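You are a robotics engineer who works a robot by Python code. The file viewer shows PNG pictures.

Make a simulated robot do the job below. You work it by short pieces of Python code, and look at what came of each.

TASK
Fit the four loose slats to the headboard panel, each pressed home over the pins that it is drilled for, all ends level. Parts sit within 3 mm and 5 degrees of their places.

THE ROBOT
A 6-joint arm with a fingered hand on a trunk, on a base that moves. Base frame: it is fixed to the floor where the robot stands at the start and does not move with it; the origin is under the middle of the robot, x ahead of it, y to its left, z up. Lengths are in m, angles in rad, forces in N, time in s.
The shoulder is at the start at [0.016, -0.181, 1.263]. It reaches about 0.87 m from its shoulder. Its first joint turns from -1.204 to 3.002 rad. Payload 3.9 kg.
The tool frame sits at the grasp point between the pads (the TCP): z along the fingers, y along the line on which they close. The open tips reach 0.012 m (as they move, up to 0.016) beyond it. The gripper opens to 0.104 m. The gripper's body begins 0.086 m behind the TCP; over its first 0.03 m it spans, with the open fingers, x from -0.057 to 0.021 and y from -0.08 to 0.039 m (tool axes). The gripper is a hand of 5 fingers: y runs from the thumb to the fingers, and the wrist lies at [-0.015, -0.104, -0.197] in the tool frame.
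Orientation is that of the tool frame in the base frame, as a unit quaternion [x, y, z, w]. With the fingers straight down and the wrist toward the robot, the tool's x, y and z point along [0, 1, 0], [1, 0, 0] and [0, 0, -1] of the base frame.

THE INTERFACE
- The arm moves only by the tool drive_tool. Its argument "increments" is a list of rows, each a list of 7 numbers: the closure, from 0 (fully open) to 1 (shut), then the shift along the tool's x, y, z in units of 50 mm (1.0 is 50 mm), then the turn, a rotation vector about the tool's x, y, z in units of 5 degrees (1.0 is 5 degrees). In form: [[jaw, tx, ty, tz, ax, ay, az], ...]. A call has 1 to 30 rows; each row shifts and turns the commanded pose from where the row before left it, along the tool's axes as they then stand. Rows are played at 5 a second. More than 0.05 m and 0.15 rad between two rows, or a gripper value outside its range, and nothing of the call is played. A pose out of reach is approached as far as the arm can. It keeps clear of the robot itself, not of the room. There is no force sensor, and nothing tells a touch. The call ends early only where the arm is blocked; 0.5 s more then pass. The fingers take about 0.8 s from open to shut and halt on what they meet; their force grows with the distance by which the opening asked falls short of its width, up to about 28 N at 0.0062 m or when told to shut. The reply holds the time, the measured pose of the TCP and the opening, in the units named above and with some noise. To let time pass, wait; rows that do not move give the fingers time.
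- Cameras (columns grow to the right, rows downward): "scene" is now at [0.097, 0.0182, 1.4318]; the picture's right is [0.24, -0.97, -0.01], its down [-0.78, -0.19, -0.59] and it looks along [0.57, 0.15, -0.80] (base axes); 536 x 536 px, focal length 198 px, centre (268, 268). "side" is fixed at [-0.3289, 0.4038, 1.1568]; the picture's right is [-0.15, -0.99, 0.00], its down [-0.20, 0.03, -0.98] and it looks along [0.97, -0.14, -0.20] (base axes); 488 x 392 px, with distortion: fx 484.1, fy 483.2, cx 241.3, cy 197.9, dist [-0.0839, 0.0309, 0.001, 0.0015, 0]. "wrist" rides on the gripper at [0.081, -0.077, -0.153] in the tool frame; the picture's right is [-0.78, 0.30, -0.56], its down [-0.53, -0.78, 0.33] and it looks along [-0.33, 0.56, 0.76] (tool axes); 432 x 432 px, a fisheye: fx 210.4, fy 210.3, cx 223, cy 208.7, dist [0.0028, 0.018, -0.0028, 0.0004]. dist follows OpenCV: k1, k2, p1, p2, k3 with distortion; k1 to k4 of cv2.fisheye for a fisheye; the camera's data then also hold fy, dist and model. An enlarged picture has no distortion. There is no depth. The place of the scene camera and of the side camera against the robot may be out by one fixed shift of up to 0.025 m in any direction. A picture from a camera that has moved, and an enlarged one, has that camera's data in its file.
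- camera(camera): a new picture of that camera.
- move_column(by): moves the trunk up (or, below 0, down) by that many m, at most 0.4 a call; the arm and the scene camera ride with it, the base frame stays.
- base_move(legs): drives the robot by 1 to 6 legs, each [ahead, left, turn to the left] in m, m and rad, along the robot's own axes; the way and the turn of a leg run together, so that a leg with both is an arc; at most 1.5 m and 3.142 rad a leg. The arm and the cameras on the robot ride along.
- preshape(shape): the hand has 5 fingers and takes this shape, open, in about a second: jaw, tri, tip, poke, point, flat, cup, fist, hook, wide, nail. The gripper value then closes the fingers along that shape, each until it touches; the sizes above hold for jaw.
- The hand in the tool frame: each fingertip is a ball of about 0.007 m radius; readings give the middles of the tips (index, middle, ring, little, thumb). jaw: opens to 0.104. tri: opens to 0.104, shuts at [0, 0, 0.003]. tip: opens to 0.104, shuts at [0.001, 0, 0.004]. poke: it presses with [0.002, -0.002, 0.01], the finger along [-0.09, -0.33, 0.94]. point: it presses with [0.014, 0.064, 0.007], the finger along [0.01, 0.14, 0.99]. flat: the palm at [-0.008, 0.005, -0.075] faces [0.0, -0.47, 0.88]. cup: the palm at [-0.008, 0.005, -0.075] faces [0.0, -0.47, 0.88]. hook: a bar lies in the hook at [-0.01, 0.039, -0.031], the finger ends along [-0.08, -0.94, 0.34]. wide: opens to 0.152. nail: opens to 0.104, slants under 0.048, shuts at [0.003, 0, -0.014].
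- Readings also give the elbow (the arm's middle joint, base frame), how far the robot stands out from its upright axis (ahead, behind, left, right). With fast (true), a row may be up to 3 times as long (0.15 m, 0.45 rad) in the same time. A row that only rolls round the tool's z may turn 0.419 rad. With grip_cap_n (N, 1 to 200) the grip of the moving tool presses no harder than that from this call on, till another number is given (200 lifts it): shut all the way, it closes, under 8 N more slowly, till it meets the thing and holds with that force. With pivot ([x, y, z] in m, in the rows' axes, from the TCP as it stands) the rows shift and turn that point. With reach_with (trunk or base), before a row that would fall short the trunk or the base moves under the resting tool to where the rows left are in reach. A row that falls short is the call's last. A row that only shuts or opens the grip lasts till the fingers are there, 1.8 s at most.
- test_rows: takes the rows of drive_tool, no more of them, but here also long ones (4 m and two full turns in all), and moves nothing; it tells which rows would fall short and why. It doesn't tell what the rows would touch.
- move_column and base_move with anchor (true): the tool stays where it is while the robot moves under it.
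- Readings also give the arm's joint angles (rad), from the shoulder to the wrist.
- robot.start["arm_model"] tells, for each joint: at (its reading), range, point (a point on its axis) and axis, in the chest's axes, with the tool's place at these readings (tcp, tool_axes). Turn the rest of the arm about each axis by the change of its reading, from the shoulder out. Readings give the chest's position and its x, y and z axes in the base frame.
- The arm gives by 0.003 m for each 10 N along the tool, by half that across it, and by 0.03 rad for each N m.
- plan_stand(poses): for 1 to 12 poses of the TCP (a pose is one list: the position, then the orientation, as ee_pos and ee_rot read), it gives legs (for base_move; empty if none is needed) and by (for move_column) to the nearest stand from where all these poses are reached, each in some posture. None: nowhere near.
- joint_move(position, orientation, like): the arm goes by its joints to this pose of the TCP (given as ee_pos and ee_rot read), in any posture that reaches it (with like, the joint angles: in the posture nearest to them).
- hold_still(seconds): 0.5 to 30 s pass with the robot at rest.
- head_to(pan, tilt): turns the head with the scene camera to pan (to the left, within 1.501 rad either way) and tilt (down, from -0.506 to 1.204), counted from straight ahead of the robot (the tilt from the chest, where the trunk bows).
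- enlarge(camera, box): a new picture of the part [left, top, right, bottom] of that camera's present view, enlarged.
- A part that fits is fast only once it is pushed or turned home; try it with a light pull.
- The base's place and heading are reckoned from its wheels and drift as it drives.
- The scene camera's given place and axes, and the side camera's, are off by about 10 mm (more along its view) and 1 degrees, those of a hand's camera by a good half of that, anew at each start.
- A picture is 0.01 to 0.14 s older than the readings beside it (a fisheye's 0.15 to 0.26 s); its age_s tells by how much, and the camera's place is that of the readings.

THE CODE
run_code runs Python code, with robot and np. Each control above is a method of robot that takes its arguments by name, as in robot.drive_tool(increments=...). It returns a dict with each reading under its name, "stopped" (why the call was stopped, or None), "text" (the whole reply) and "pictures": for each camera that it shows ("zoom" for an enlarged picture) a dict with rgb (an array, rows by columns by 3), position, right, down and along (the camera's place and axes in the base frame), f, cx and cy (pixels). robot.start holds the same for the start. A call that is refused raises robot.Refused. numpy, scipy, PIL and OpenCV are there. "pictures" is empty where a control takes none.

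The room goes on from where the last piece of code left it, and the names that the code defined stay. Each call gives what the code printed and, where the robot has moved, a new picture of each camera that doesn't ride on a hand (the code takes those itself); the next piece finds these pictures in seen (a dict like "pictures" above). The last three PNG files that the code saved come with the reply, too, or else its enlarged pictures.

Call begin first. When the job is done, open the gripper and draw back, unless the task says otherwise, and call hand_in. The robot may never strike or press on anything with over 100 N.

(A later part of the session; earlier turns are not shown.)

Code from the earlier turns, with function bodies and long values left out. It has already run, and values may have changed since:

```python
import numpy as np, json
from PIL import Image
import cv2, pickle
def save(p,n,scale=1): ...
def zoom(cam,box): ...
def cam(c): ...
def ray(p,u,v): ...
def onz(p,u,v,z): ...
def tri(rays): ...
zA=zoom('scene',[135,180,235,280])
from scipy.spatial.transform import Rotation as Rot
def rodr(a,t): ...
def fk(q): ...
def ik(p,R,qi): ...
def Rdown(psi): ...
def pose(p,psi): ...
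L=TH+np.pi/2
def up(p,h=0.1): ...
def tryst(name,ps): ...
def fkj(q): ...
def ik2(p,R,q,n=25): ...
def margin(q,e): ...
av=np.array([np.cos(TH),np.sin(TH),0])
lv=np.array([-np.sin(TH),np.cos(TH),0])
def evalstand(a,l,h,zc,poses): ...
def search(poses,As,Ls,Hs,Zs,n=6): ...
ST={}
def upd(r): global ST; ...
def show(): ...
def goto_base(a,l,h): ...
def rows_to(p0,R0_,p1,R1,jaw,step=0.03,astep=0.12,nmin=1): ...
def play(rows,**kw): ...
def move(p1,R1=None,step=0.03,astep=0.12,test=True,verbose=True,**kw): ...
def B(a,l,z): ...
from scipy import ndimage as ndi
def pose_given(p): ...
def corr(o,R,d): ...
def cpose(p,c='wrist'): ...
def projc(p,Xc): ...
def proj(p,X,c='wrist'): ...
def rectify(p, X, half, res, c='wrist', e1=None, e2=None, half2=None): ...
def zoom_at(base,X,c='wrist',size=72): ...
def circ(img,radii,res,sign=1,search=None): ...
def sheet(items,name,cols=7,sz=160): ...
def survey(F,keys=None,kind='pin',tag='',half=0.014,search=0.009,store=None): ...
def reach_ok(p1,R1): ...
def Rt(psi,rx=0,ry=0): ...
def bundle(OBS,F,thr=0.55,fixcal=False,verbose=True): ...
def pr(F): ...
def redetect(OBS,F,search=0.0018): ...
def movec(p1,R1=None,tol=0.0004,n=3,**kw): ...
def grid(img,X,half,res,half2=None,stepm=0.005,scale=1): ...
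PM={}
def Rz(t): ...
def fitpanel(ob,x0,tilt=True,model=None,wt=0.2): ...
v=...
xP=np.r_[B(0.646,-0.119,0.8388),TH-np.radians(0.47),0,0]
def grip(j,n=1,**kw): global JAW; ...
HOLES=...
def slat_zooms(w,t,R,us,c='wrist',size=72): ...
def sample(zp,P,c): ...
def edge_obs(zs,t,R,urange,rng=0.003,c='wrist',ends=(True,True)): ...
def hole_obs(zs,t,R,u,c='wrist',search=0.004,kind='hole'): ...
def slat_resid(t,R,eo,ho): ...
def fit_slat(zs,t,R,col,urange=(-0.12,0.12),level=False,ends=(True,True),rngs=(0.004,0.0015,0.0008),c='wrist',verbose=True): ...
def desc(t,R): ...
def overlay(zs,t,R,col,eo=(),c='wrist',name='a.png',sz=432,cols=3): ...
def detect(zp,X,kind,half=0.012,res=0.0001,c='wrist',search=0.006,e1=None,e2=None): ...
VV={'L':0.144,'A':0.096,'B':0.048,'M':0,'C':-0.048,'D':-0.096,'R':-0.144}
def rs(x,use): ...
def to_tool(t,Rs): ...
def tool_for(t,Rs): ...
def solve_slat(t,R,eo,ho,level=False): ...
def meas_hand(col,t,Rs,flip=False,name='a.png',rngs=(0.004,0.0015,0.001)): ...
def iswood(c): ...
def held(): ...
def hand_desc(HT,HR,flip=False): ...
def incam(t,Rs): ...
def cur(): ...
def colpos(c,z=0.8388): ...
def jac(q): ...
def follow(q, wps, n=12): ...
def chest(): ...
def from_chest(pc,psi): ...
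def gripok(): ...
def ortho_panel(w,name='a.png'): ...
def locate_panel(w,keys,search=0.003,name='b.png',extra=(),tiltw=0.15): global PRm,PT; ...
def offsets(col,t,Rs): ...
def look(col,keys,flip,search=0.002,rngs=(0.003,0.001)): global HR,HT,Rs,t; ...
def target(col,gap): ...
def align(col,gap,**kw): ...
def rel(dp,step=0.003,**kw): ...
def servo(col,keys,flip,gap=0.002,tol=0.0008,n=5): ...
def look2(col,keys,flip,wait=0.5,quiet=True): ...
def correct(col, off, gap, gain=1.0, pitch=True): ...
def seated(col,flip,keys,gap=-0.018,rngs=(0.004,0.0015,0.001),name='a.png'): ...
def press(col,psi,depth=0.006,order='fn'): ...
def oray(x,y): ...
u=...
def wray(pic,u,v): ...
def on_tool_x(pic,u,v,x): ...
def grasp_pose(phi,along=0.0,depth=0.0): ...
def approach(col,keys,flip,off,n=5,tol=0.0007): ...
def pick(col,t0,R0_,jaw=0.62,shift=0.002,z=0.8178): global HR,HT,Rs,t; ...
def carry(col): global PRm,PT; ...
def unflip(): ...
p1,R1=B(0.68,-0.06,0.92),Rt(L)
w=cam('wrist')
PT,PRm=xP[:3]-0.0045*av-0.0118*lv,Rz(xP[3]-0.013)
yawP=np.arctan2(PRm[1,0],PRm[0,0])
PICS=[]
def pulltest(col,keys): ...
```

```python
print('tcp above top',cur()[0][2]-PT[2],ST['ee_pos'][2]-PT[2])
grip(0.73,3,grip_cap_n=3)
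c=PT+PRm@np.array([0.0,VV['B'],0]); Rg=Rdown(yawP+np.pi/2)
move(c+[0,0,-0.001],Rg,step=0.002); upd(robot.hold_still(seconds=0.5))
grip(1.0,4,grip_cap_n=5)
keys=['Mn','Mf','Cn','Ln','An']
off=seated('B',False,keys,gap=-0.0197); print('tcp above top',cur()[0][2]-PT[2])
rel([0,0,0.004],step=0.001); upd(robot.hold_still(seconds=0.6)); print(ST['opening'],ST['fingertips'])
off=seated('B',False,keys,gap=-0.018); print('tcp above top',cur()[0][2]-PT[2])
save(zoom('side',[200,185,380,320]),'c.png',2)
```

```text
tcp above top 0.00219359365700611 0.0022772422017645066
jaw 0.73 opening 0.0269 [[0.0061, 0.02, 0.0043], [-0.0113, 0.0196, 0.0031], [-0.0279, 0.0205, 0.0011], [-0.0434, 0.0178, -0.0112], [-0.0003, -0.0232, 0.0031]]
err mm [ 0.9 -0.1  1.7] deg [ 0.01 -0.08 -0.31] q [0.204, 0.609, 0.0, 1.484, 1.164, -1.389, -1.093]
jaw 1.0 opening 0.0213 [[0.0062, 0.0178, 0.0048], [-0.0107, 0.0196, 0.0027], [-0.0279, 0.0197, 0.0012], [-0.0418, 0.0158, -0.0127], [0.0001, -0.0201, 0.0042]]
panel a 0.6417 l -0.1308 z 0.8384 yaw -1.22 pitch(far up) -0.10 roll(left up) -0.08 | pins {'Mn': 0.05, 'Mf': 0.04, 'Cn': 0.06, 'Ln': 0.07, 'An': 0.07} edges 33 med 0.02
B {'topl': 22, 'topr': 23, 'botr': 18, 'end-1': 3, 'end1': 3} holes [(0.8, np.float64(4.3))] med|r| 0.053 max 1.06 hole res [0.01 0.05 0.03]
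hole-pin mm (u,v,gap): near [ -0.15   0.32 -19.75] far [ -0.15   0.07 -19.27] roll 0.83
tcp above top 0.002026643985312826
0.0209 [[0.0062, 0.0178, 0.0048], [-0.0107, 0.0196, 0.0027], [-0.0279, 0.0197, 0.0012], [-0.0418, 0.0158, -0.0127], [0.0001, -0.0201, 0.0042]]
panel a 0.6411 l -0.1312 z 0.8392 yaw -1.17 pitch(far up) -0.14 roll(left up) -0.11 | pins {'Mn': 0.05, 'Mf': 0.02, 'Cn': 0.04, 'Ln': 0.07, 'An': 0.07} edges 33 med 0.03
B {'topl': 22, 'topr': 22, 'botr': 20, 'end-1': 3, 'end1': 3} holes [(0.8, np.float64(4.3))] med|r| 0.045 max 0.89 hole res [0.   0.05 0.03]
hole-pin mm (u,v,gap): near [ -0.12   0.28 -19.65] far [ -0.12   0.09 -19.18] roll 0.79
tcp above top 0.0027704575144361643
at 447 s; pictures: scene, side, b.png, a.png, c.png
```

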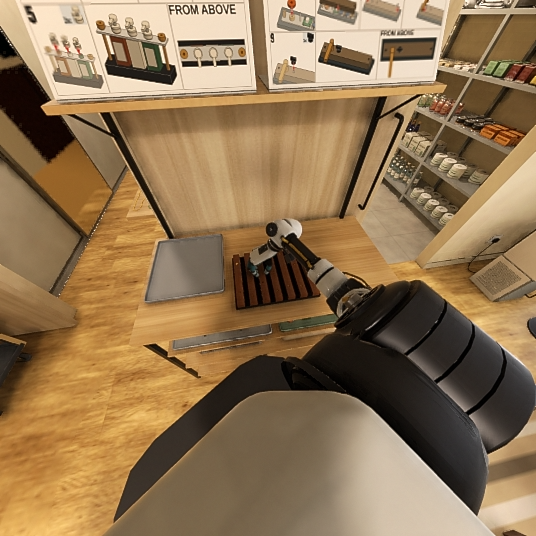

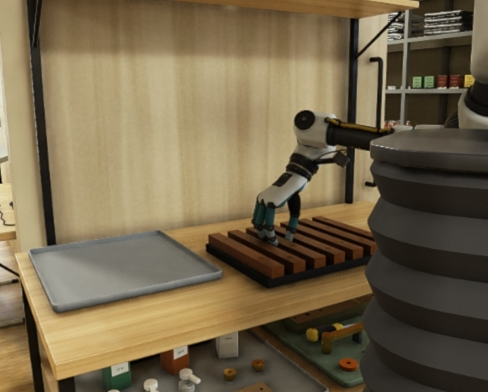

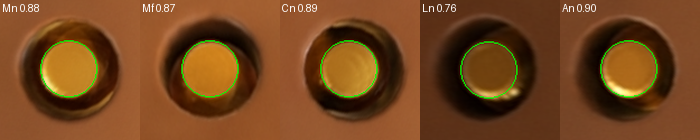

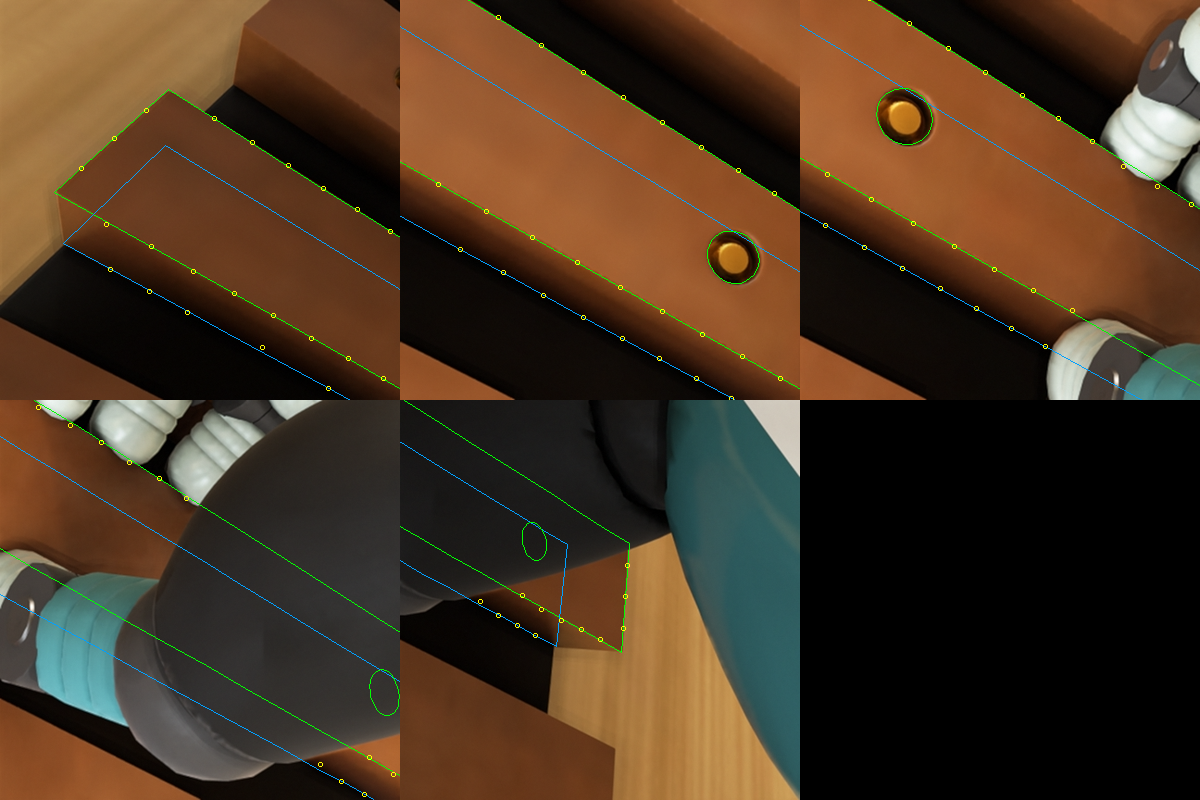

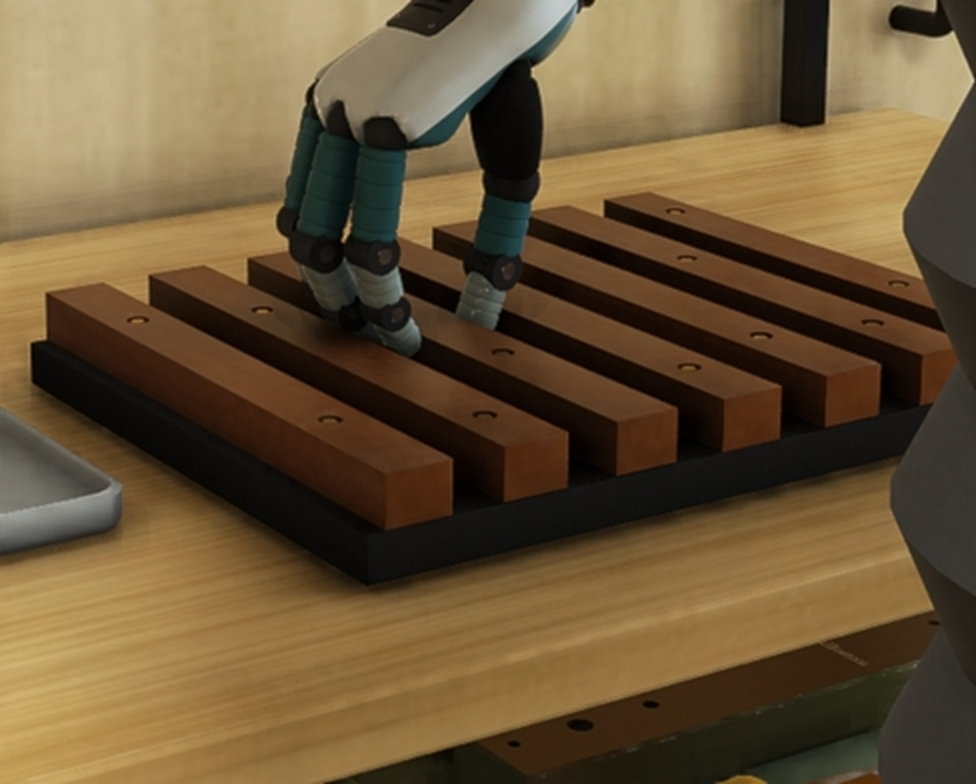

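```python
rel([0,0,0.003],step=0.001); upd(robot.hold_still(seconds=0.6)); print(ST['opening'],ST['fingertips'])
off=seated('B',False,keys,gap=-0.018); print('tcp above top',cur()[0][2]-PT[2])
save(zoom('side',[200,185,380,320]),'c.png',2)
```

```text
0.0208 [[0.0062, 0.0178, 0.0048], [-0.0107, 0.0195, 0.0039], [-0.0275, 0.018, 0.0005], [-0.0418, 0.0158, -0.0127], [-0.0001, -0.0202, 0.0025]]
panel a 0.6414 l -0.1311 z 0.8389 yaw -1.20 pitch(far up) -0.17 roll(left up) -0.13 | pins {'Mn': 0.05, 'Mf': 0.02, 'Cn': 0.05, 'Ln': 0.07, 'An': 0.05} edges 33 med 0.03
B {'topl': 23, 'topr': 22, 'botr': 20, 'end-1': 3, 'end1': 3} holes [(0.8, np.float64(4.3))] med|r| 0.051 max 1.15 hole res [0.01 0.03 0.01]
hole-pin mm (u,v,gap): near [ -0.09   0.27 -19.62] far [ -0.09   0.03 -19.14] roll 0.91
tcp above top 0.005469442668927793
at 448 s; pictures: scene, side, b.png, a.png, c.png
```

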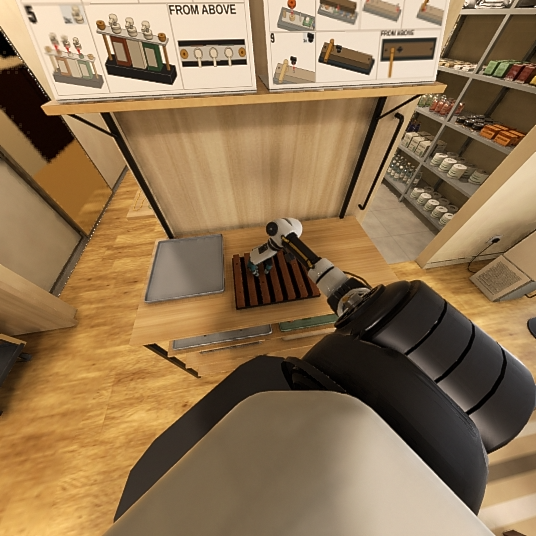

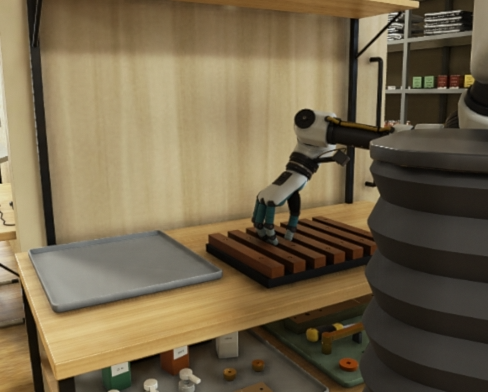

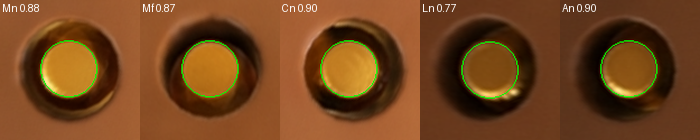

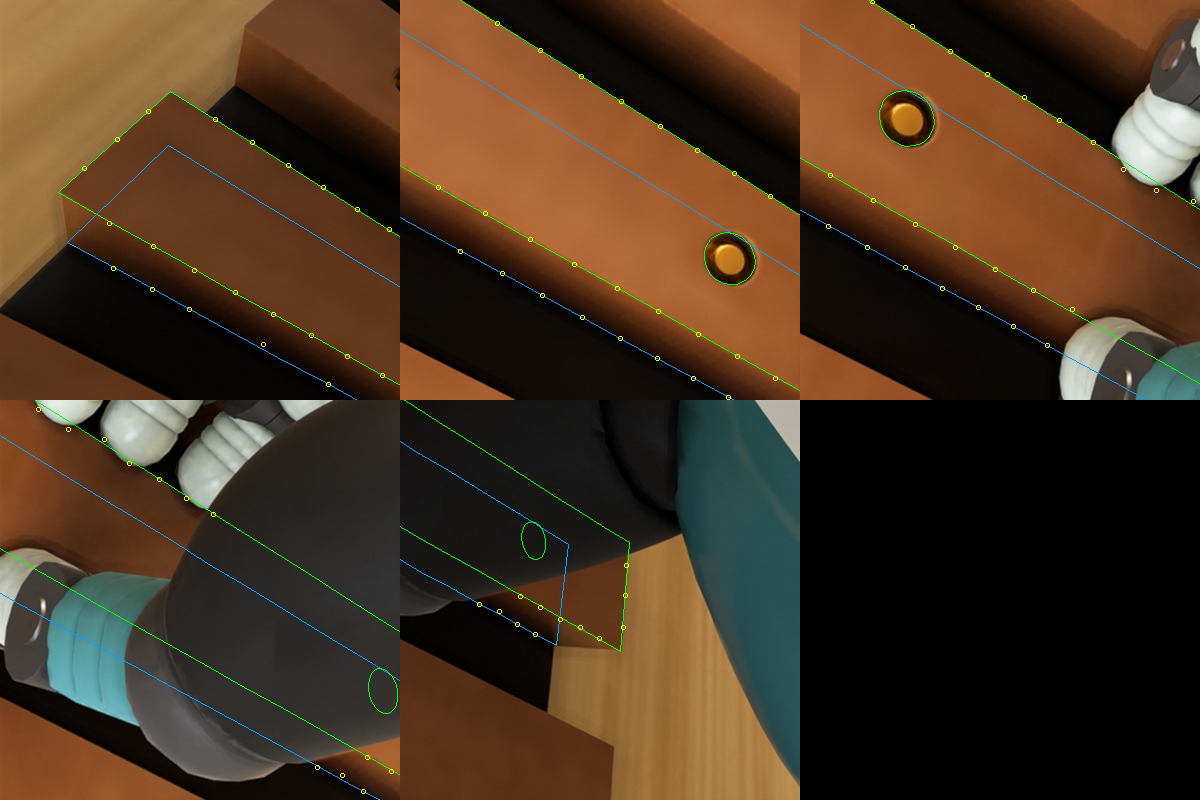

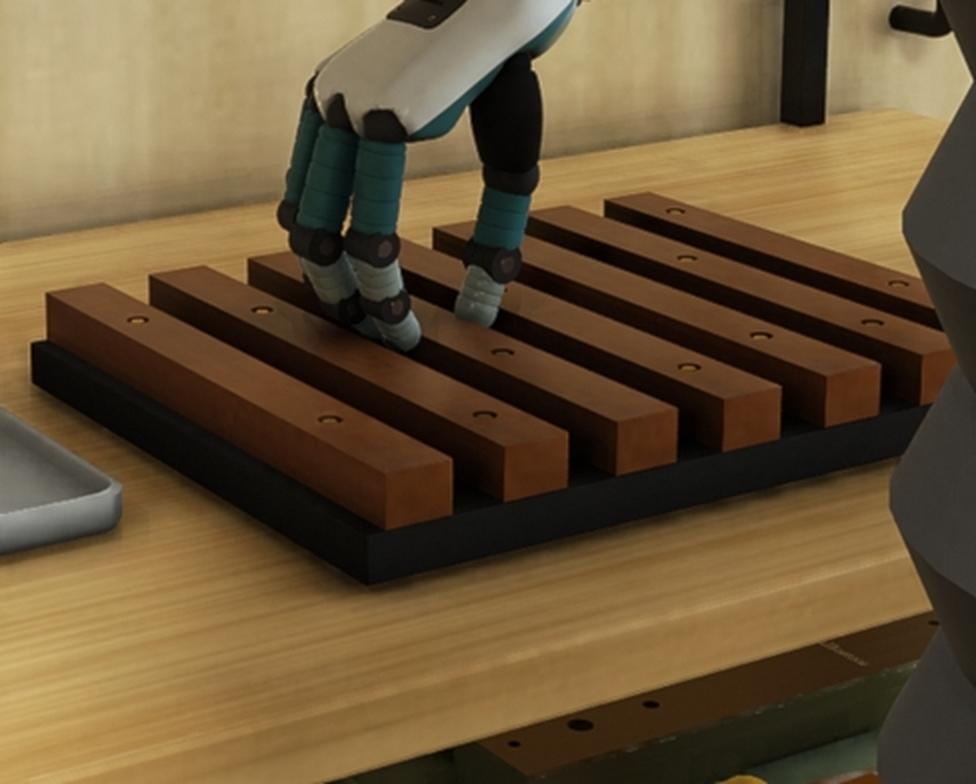

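```python
grip(0.70,2,grip_cap_n=8); rel([0,0,0.03],step=0.006); grip(0.94,3)
PICS=[]
press('B',yawP+np.pi/2,order='nf'); press('D',yawP+np.pi/2,order='fn')
rel([0,0,0.04],step=0.01)
def final_view(p1,cols,keys):
    assert reach_ok(p1,Rt(L)); move(p1,Rt(L),verbose=False); upd(robot.hold_still(seconds=0.6))
    w=cam('wrist'); locate_panel(w,keys,0.0045,name=None)
    for col in cols:
        t_,R_=target(col,-0.01975)
        zs=slat_zooms(w,t_,R_,(-0.105,-0.05,0,0.05,0.11))
        t_,R_,eo,ho=fit_slat(zs,t_,R_,col,rngs=(0.0015,0.001),verbose=False)
        d=PRm.T@(t_-PT)-np.array([0,VV[col],0.00025])
        print(col,'offset mm (along, across, up)',np.round(d*1000,2),'deg',np.round(np.degrees(Rot.from_matrix(PRm.T@R_).as_rotvec()),2),'edges',len(eo),'holes',len(ho))
    return w
w=final_view(B(0.70,0.03,0.93),'LABM',['Ln','An','Bn','Bf','Mn','Mf','Af'])
w=final_view(B(0.70,-0.11,0.93),'MCD',['Bn','Mn','Mf','Cn','Cf','Dn','Df','Ln'])
```

```text
jaw 0.7 opening 0.0311 [[0.0064, 0.0234, 0.0048], [-0.0113, 0.0227, 0.0032], [-0.0281, 0.0232, 0.0003], [-0.0416, 0.0249, -0.0127], [0.0002, -0.0242, 0.003]]
jaw 0.94 opening 0.0054 [[0.0064, 0.0092, 0.0039], [-0.0111, 0.0105, 0.0042], [-0.0273, 0.0097, 0.0004], [-0.0427, 0.0132, -0.0131], [-0.0012, -0.0115, 0.0028]]
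Bn aimed z 0.8439 reached 0.8512 (contact 0.8499) xy err [-0.5 -0.2] [[0.0059, 0.0087, 0.0044], [-0.0111, 0.0105, 0.0042], [-0.0273, 0.0097, 0.0004], [-0.0427, 0.0132, -0.0131], [-0.0003, -0.0116, 0.0031]]
Bf aimed z 0.8439 reached 0.8524 (contact 0.8499) xy err [1.2 2.4] [[0.0059, 0.0089, 0.0045], [-0.0111, 0.0105, 0.0042], [-0.0273, 0.0097, 0.0004], [-0.0427, 0.0132, -0.0131], [0.0008, -0.0095, 0.0029]]
Df aimed z 0.8439 reached 0.8511 (contact 0.8499) xy err [0.1 1. ] [[0.0061, 0.0112, 0.0025], [-0.0114, 0.0095, 0.0031], [-0.0273, 0.0067, 0.001], [-0.0436, 0.0077, -0.0131], [-0.0001, -0.0103, 0.002]]
Dn aimed z 0.8439 reached 0.8515 (contact 0.8499) xy err [0.7 2.9] [[0.0064, 0.0101, 0.0035], [-0.0112, 0.0102, 0.0032], [-0.0278, 0.0096, 0.001], [-0.0429, 0.0125, -0.0116], [-0.0002, -0.0106, 0.0031]]
panel a 0.6421 l -0.1310 z 0.8403 yaw -1.23 pitch(far up) -0.08 roll(left up) -0.21 | pins {'Ln': 0.01, 'An': 0.04, 'Bn': 0.08, 'Bf': 0.03, 'Mf': 0.03, 'Af': 0.23} edges 42 med 0.02
L offset mm (along, across, up) [-0.13  0.01  0.02] deg [ 1.04 -0.13  0.05] edges 104 holes 2
A offset mm (along, across, up) [-0.15 -0.06  0.25] deg [ 0.69 -0.13  0.05] edges 74 holes 2
B offset mm (along, across, up) [ 0.29 -0.05  0.25] deg [-0.14  0.13 -0.02] edges 102 holes 2
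M offset mm (along, across, up) [-0.01 -0.1  -0.23] deg [ 0.06 -0.07  0.  ] edges 65 holes 2
panel a 0.6421 l -0.1296 z 0.8379 yaw -1.12 pitch(far up) -0.03 roll(left up) -0.03 | pins {'Bn': 0.06, 'Mn': 0.04, 'Mf': 0.04, 'Cn': 0.05, 'Cf': 0.08, 'Dn': 0.12, 'Df': 0.04, 'Ln': 0.08} edges 79 med 0.03
M offset mm (along, across, up) [-0.14 -0.03 -0.02] deg [ 0.51 -0.15 -0.06] edges 108 holes 2
C offset mm (along, across, up) [-0.07 -0.11  0.23] deg [ 0.52 -0.07  0.15] edges 74 holes 2
D offset mm (along, across, up) [-0.18 -0.14  0.03] deg [-0.23 -0.18  0.03] edges 97 holes 2
at 490 s; pictures: scene, side, 1644_zoom.png, 1645_zoom.png, 1646_zoom.png
```

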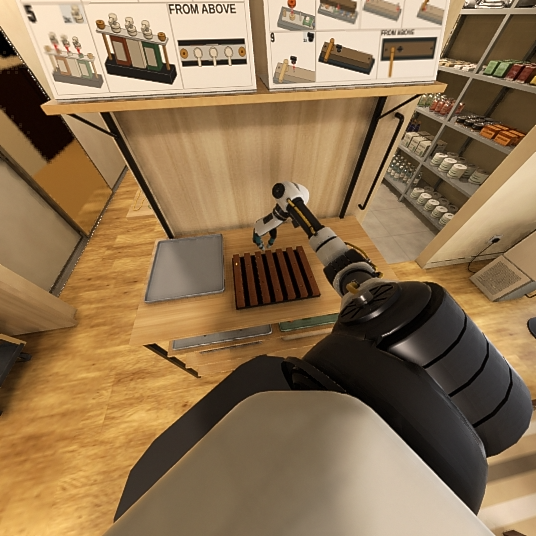

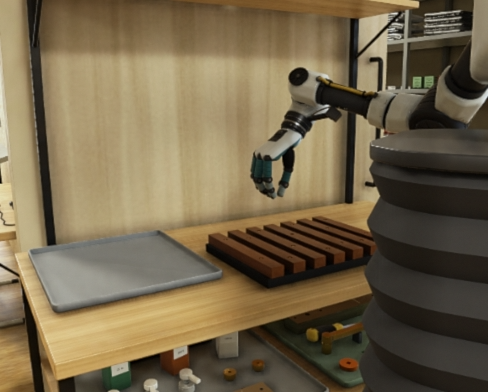

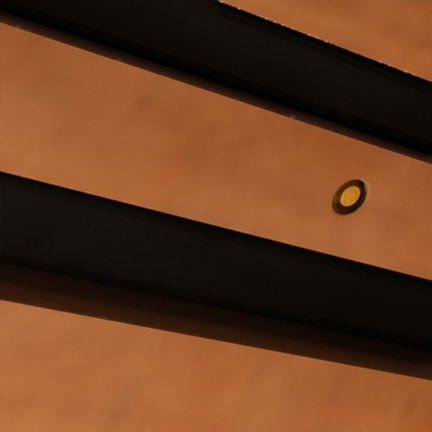

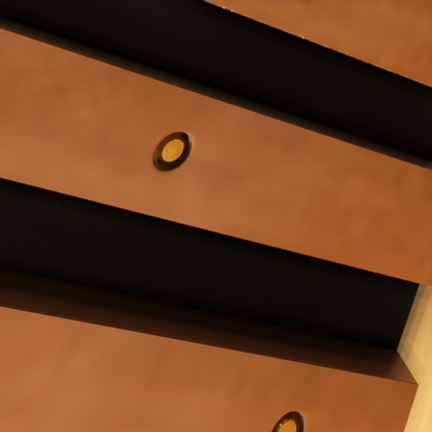

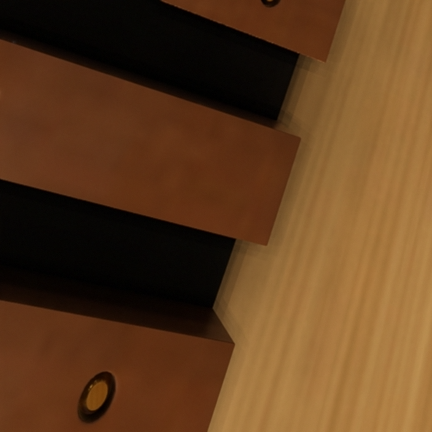

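```python
import os,glob
fs=sorted(glob.glob('*_zoom.png'),key=lambda f:int(f.split('_')[0])); print(len(fs),fs[:3],fs[-3:])
for f in fs:
    n=int(f.split('_')[0])
    if 160<n<215: print(f,str(Image.open(f).info)[:230])
```

```text
0 [] []
at 490 s; pictures: none, as the robot has not moved
```

```python
def quad_patch(pic,corners,W=250,H=27):
    # corners: near-left, near-right, far-right, far-left (slat as it lay)
    M=cv2.getPerspectiveTransform(np.float32([[0,0],[0,H],[W,H],[W,0]]),np.float32(corners)-0.5)
    return cv2.warpPerspective(pic,M,(W,H),flags=cv2.INTER_CUBIC|cv2.WARP_INVERSE_MAP)
old={'D':quad_patch(zA['rgb'],[(125,414),(162,410),(196,197),(165,199)])[::-1,::-1],
     'B':quad_patch(zA['rgb'],[(226,436),(264,432),(286,212),(255,215)]),
     'C':quad_patch(zA['rgb'],[(327,417),(363,413),(392,195),(361,198)])[::-1,::-1],
     'A':quad_patch(zA['rgb'],[(410,354),(444,351),(442,153),(412,156)])[::-1,::-1]}
def new_patch(col,w):
    t_,R_=target(col,-0.01975); zs=slat_zooms(w,t_,R_,(-0.1,-0.05,0,0.05,0.1),size=90)
    U,V=np.meshgrid((np.arange(250)+0.5)/1000-0.125,0.0135-(np.arange(27)+0.5)/1000); P=t_+U[...,None]*R_[:,0]+V[...,None]*R_[:,1]
    acc=np.zeros((27,250,3));wt=np.zeros((27,250,1))
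    for zp in zs:
        uv=proj(zp,P.reshape(-1,3)).reshape(27,250,2).astype(np.float32); m=np.clip(np.minimum(uv,432-uv).min(2),0,None)[...,None]
        acc+=m*cv2.remap(cv2.GaussianBlur(zp['rgb'],(0,0),1.5),uv[...,0]-.5,uv[...,1]-.5,cv2.INTER_LINEAR); wt+=m
    return acc/np.maximum(wt,1e-6)
new={}
w=cam('wrist')
for col in 'CD': new[col]=new_patch(col,w)
move(B(0.70,0.03,0.93),Rt(L),verbose=False); upd(robot.hold_still(seconds=0.6)); w=cam('wrist'); locate_panel(w,['Ln','An','Bn','Bf','Mf'],0.0045,name=None)
for col in 'AB': new[col]=new_patch(col,w)
def hp(im,col):
    g=np.log(np.asarray(im,float)[3:-3,:,0]+5); m=np.ones_like(g); m[:,:4]=0; m[:,-4:]=0
    for u in HOLES[col]:
        j=int(u*1000+125); m[:,max(0,j-8):j+8]=0
    def sm(s): return ndi.gaussian_filter(g*m,s)/np.maximum(ndi.gaussian_filter(m,s),1e-3)
    return (sm(1.2)-sm(7))*m
rows=[]
for col in 'ABCD':
    a,b=hp(old[col],col),hp(new[col],col); cc=lambda x,y:float((x*y).sum()/np.sqrt((x*x).sum()*(y*y).sum()))
    print(col,'same %.2f'%cc(a,b),'mirrored across %.2f'%cc(a[::-1],b),'mirrored along %.2f'%cc(a[:,::-1],b),'turned %.2f'%cc(a[::-1,::-1],b))
    rows+=[a/a.std(),b/b.std(),np.full((4,250),-3.)]
Image.fromarray(np.uint8(np.clip(128+45*np.vstack(rows),0,255))).resize((1250,920),Image.BICUBIC).save('a.png')
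```

```text
panel a 0.6419 l -0.1304 z 0.8395 yaw -1.22 pitch(far up) -0.23 roll(left up) -0.23 | pins {'Ln': 0.05, 'An': 0.04, 'Bn': 0.03, 'Bf': 0.03, 'Mf': 0.05} edges 39 med 0.03
A same 0.71 mirrored across -0.28 mirrored along 0.05 turned -0.21
B same 0.21 mirrored across 0.15 mirrored along -0.10 turned 0.11
C same 0.75 mirrored across -0.54 mirrored along 0.27 turned -0.32
D same 0.62 mirrored across -0.33 mirrored along 0.38 turned -0.25
at 492 s; pictures: scene, side, a.png
```

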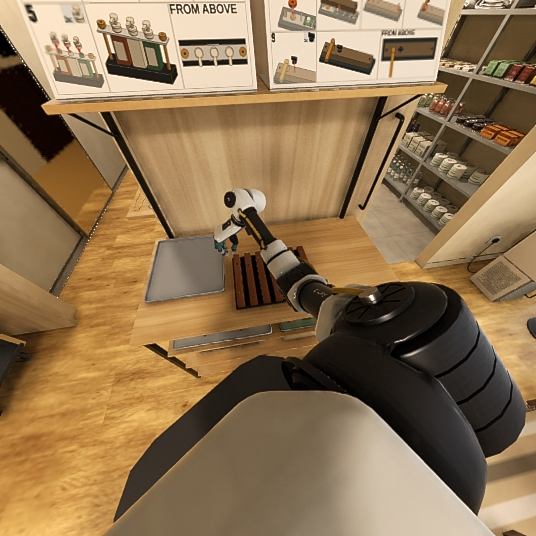

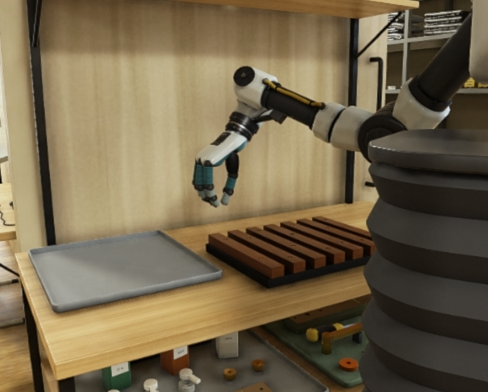

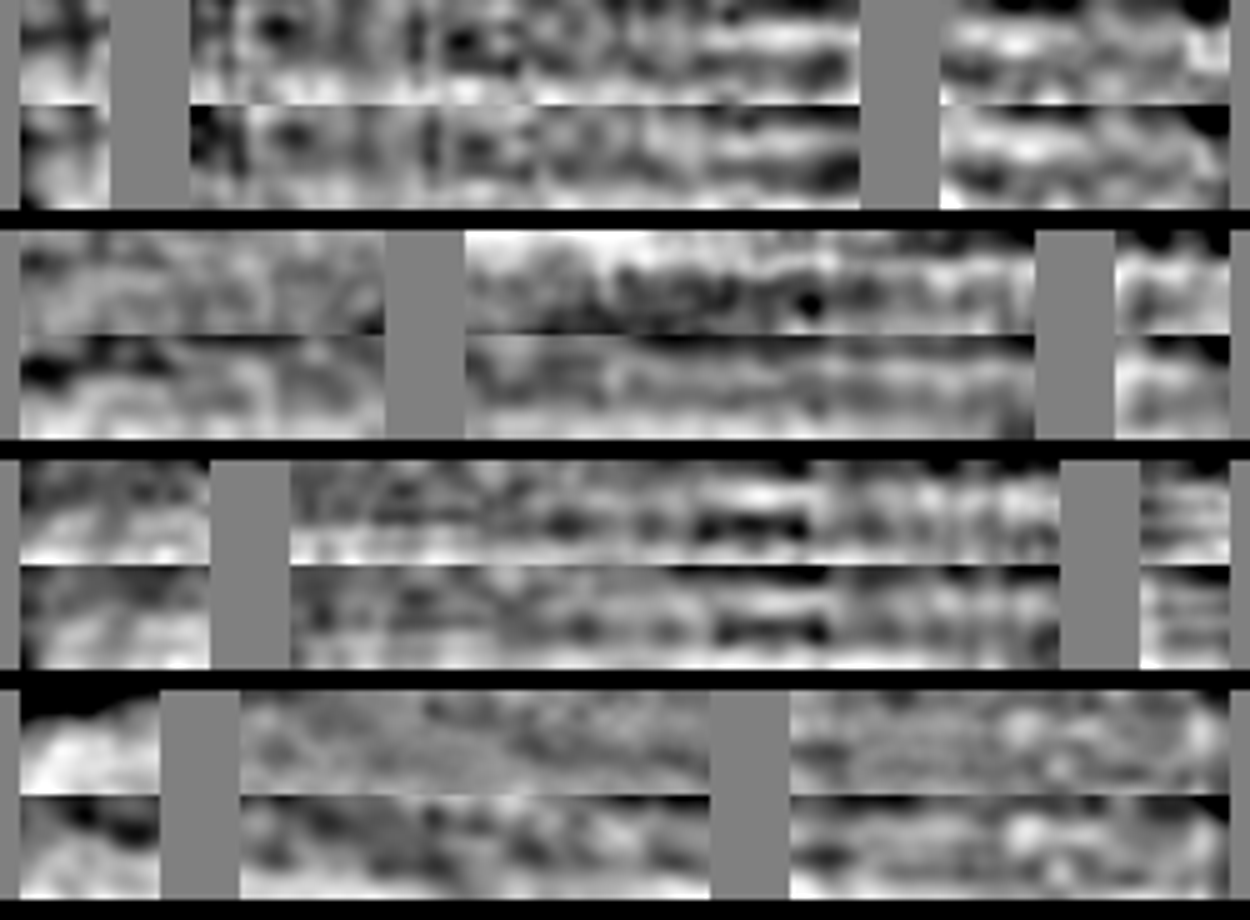

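```python
def hp2(im,col):
    g=hp(im,col); return g-ndi.gaussian_filter(g,(3,5))
for col in 'ABCD':
    a,b=hp2(old[col],col),hp2(new[col],col)
    if col=='B': a[:,85:165]=0; b[:,85:165]=0
    f=lambda x:max(cc(np.roll(x,s,1),b) for s in range(-3,4))
    print(col,'same %.2f'%f(a),'mirrored across %.2f'%f(a[::-1]))
grip(0.0,3,grip_cap_n=200)
p1,R1=B(0.56,-0.12,1.02),Rt(L-0.3); assert reach_ok(p1,R1); move(p1,R1)
goto_base(-0.08,-0.06,0.2); show()
upd(robot.head_to(pan=-0.25,tilt=0.8)); upd(robot.hold_still(seconds=2))
s_=cam('scene'); u,v=proj(s_,PT,'scene')[0]
save(zoom('scene',[u-50,v-50,u+50,v+50]),'a.png',1.6)
save(zoom('side',[200,170,410,320]),'b.png',2)
```

```text
A same 0.74 mirrored across -0.16
B same 0.77 mirrored across -0.05
C same 0.73 mirrored across -0.33
D same 0.66 mirrored across -0.09
jaw 0.0 opening 0.0999 [[0.0057, 0.0598, 0.0033], [-0.0112, 0.0592, 0.0039], [-0.0287, 0.06, 0.0], [-0.042, 0.0542, -0.017], [0.0001, -0.0608, 0.0023]]
would fall short: row 5 (row 5: the arm can't take that pose from this posture; short by 0.042 m and 0.052 rad; the last pose is in reach with the trunk moved by -0.35 m; with reach_with the robot looks for a place from which the rows are in reach)
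fingertips at the last pose, as now bent (base frame): [[0.556, 0.15, 1.017], [0.573, 0.151, 1.016], [0.59, 0.153, 1.02], [0.604, 0.149, 1.037], [0.571, 0.032, 1.018]]
Traceback (most recent call last):
  File "code74", line 10, in <module>
    p1,R1=B(0.56,-0.12,1.02),Rt(L-0.3); assert reach_ok(p1,R1); move(p1,R1)
                                               ~~~~~~~~^^^^^^^
AssertionError
at 494 s; pictures: scene, side
```

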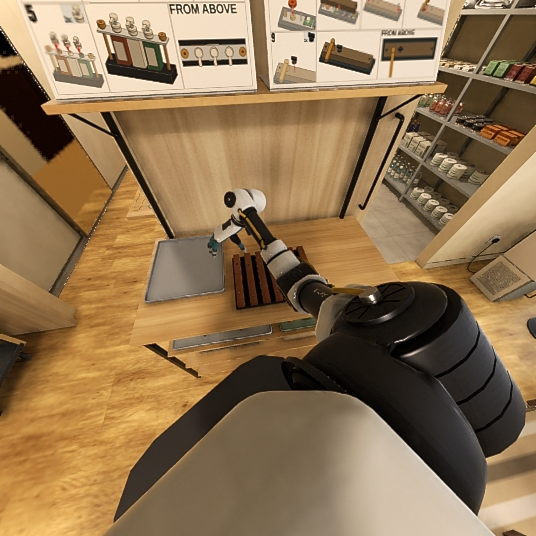

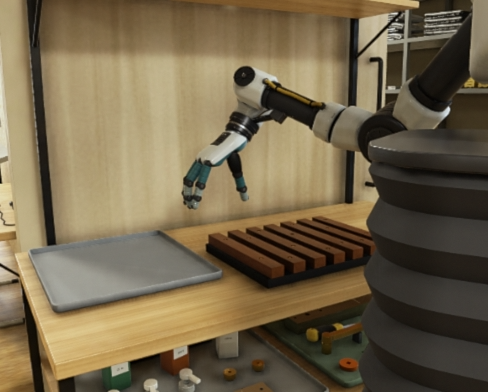

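```python
p1,R1=B(0.63,0.0,1.02),Rt(L-0.3); assert reach_ok(p1,R1); move(p1,R1)
goto_base(0.0,0.0,-0.375); show()
upd(robot.head_to(pan=0.243,tilt=0.913)); upd(robot.hold_still(seconds=2))
s_=cam('scene'); u,v=proj(s_,PT,'scene')[0]
save(zoom('scene',[u-50,v-50,u+50,v+50]),'a.png',1.6)
save(zoom('side',[200,170,410,320]),'b.png',2)
```

```text
err mm [-0.4 -2.3  0.4] deg [-0.1   0.04  0.37] q [0.325, 0.572, 0.0, 1.997, 0.984, -1.644, -0.367]
{'time': 498.2, 'ee_pos': [0.4676, -0.284, 1.0192], 'ee_rot': [0.394, 0.919, 0.0, -0.001], 'opening': 0.0999, 'joint angles': [0.323, 0.572, 0.0, 1.995, 0.984, -1.641, -0.368], 'robot x, y, heading': [-0.0007, -0.0003, 0.002], 'chest position': [-0.0288, -0.0063, 1.3177]}
at 502 s; pictures: scene, side, a.png, b.png
```

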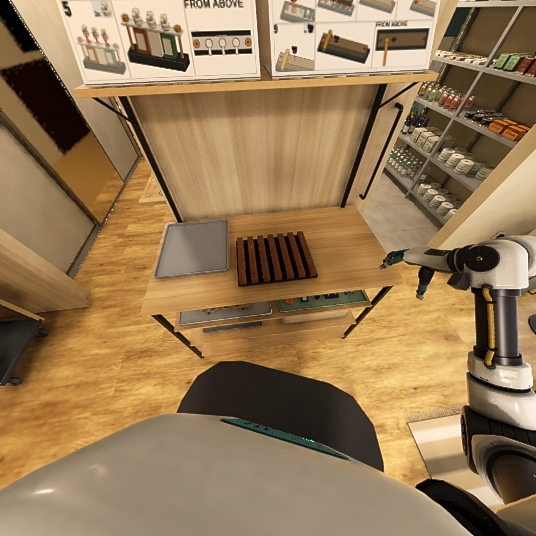

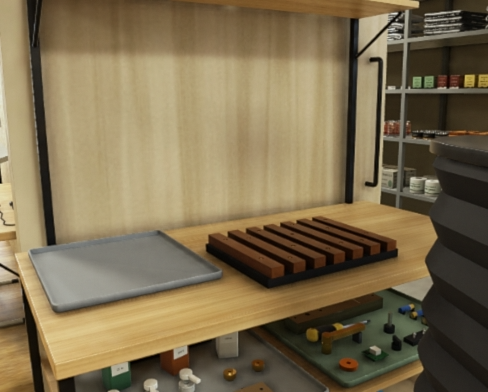

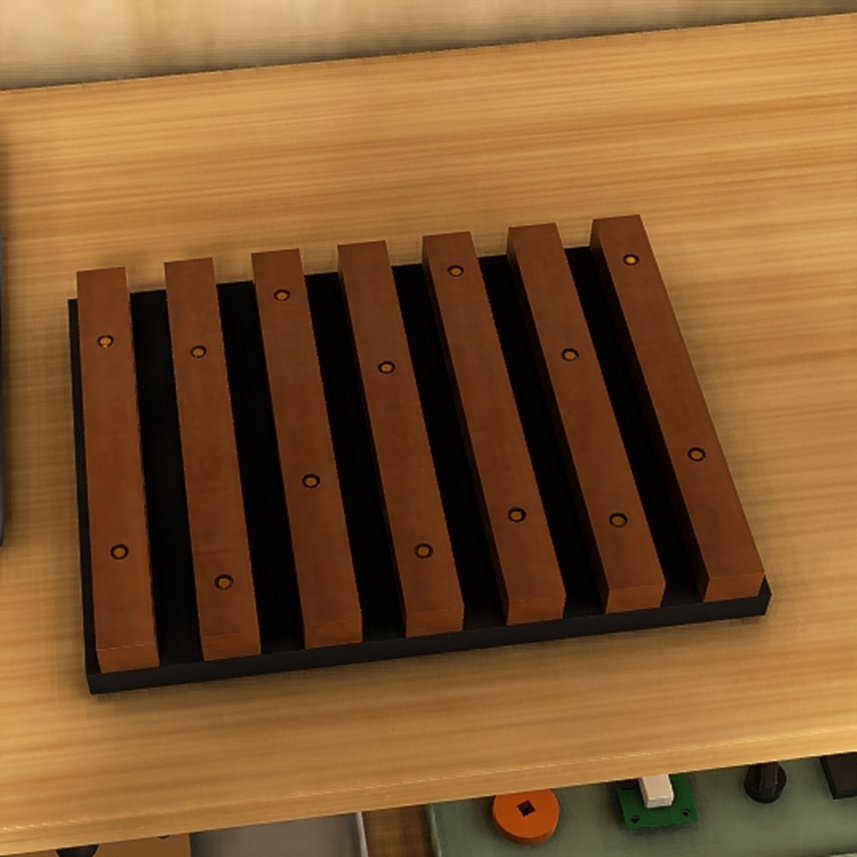

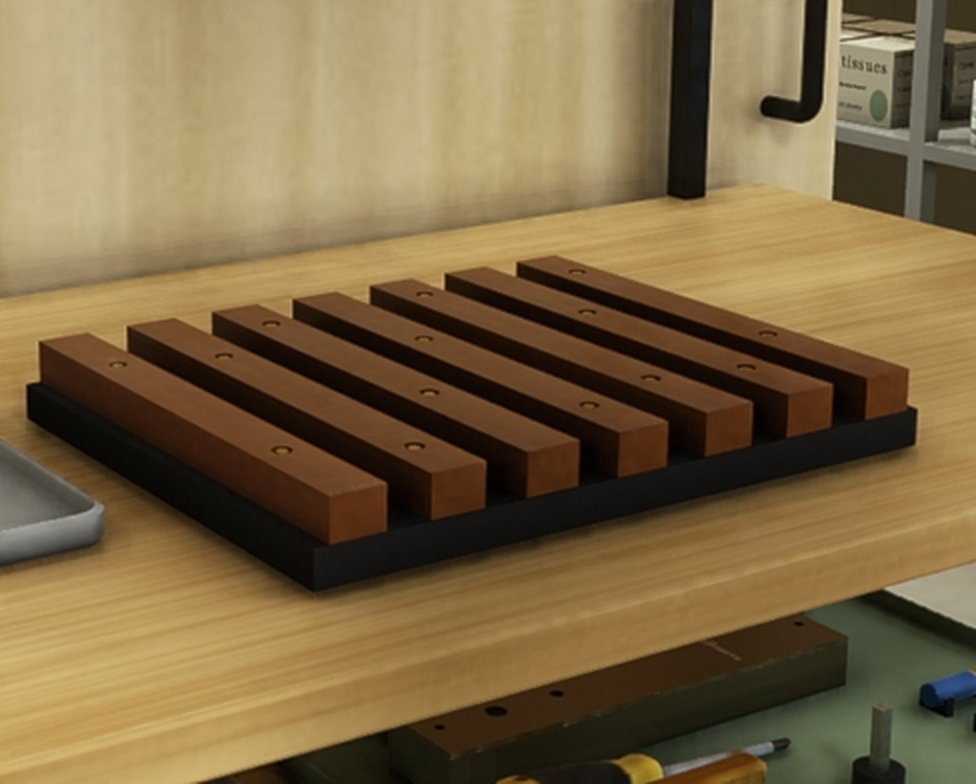

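Request:
hand_in()

```text
Handed in.
```

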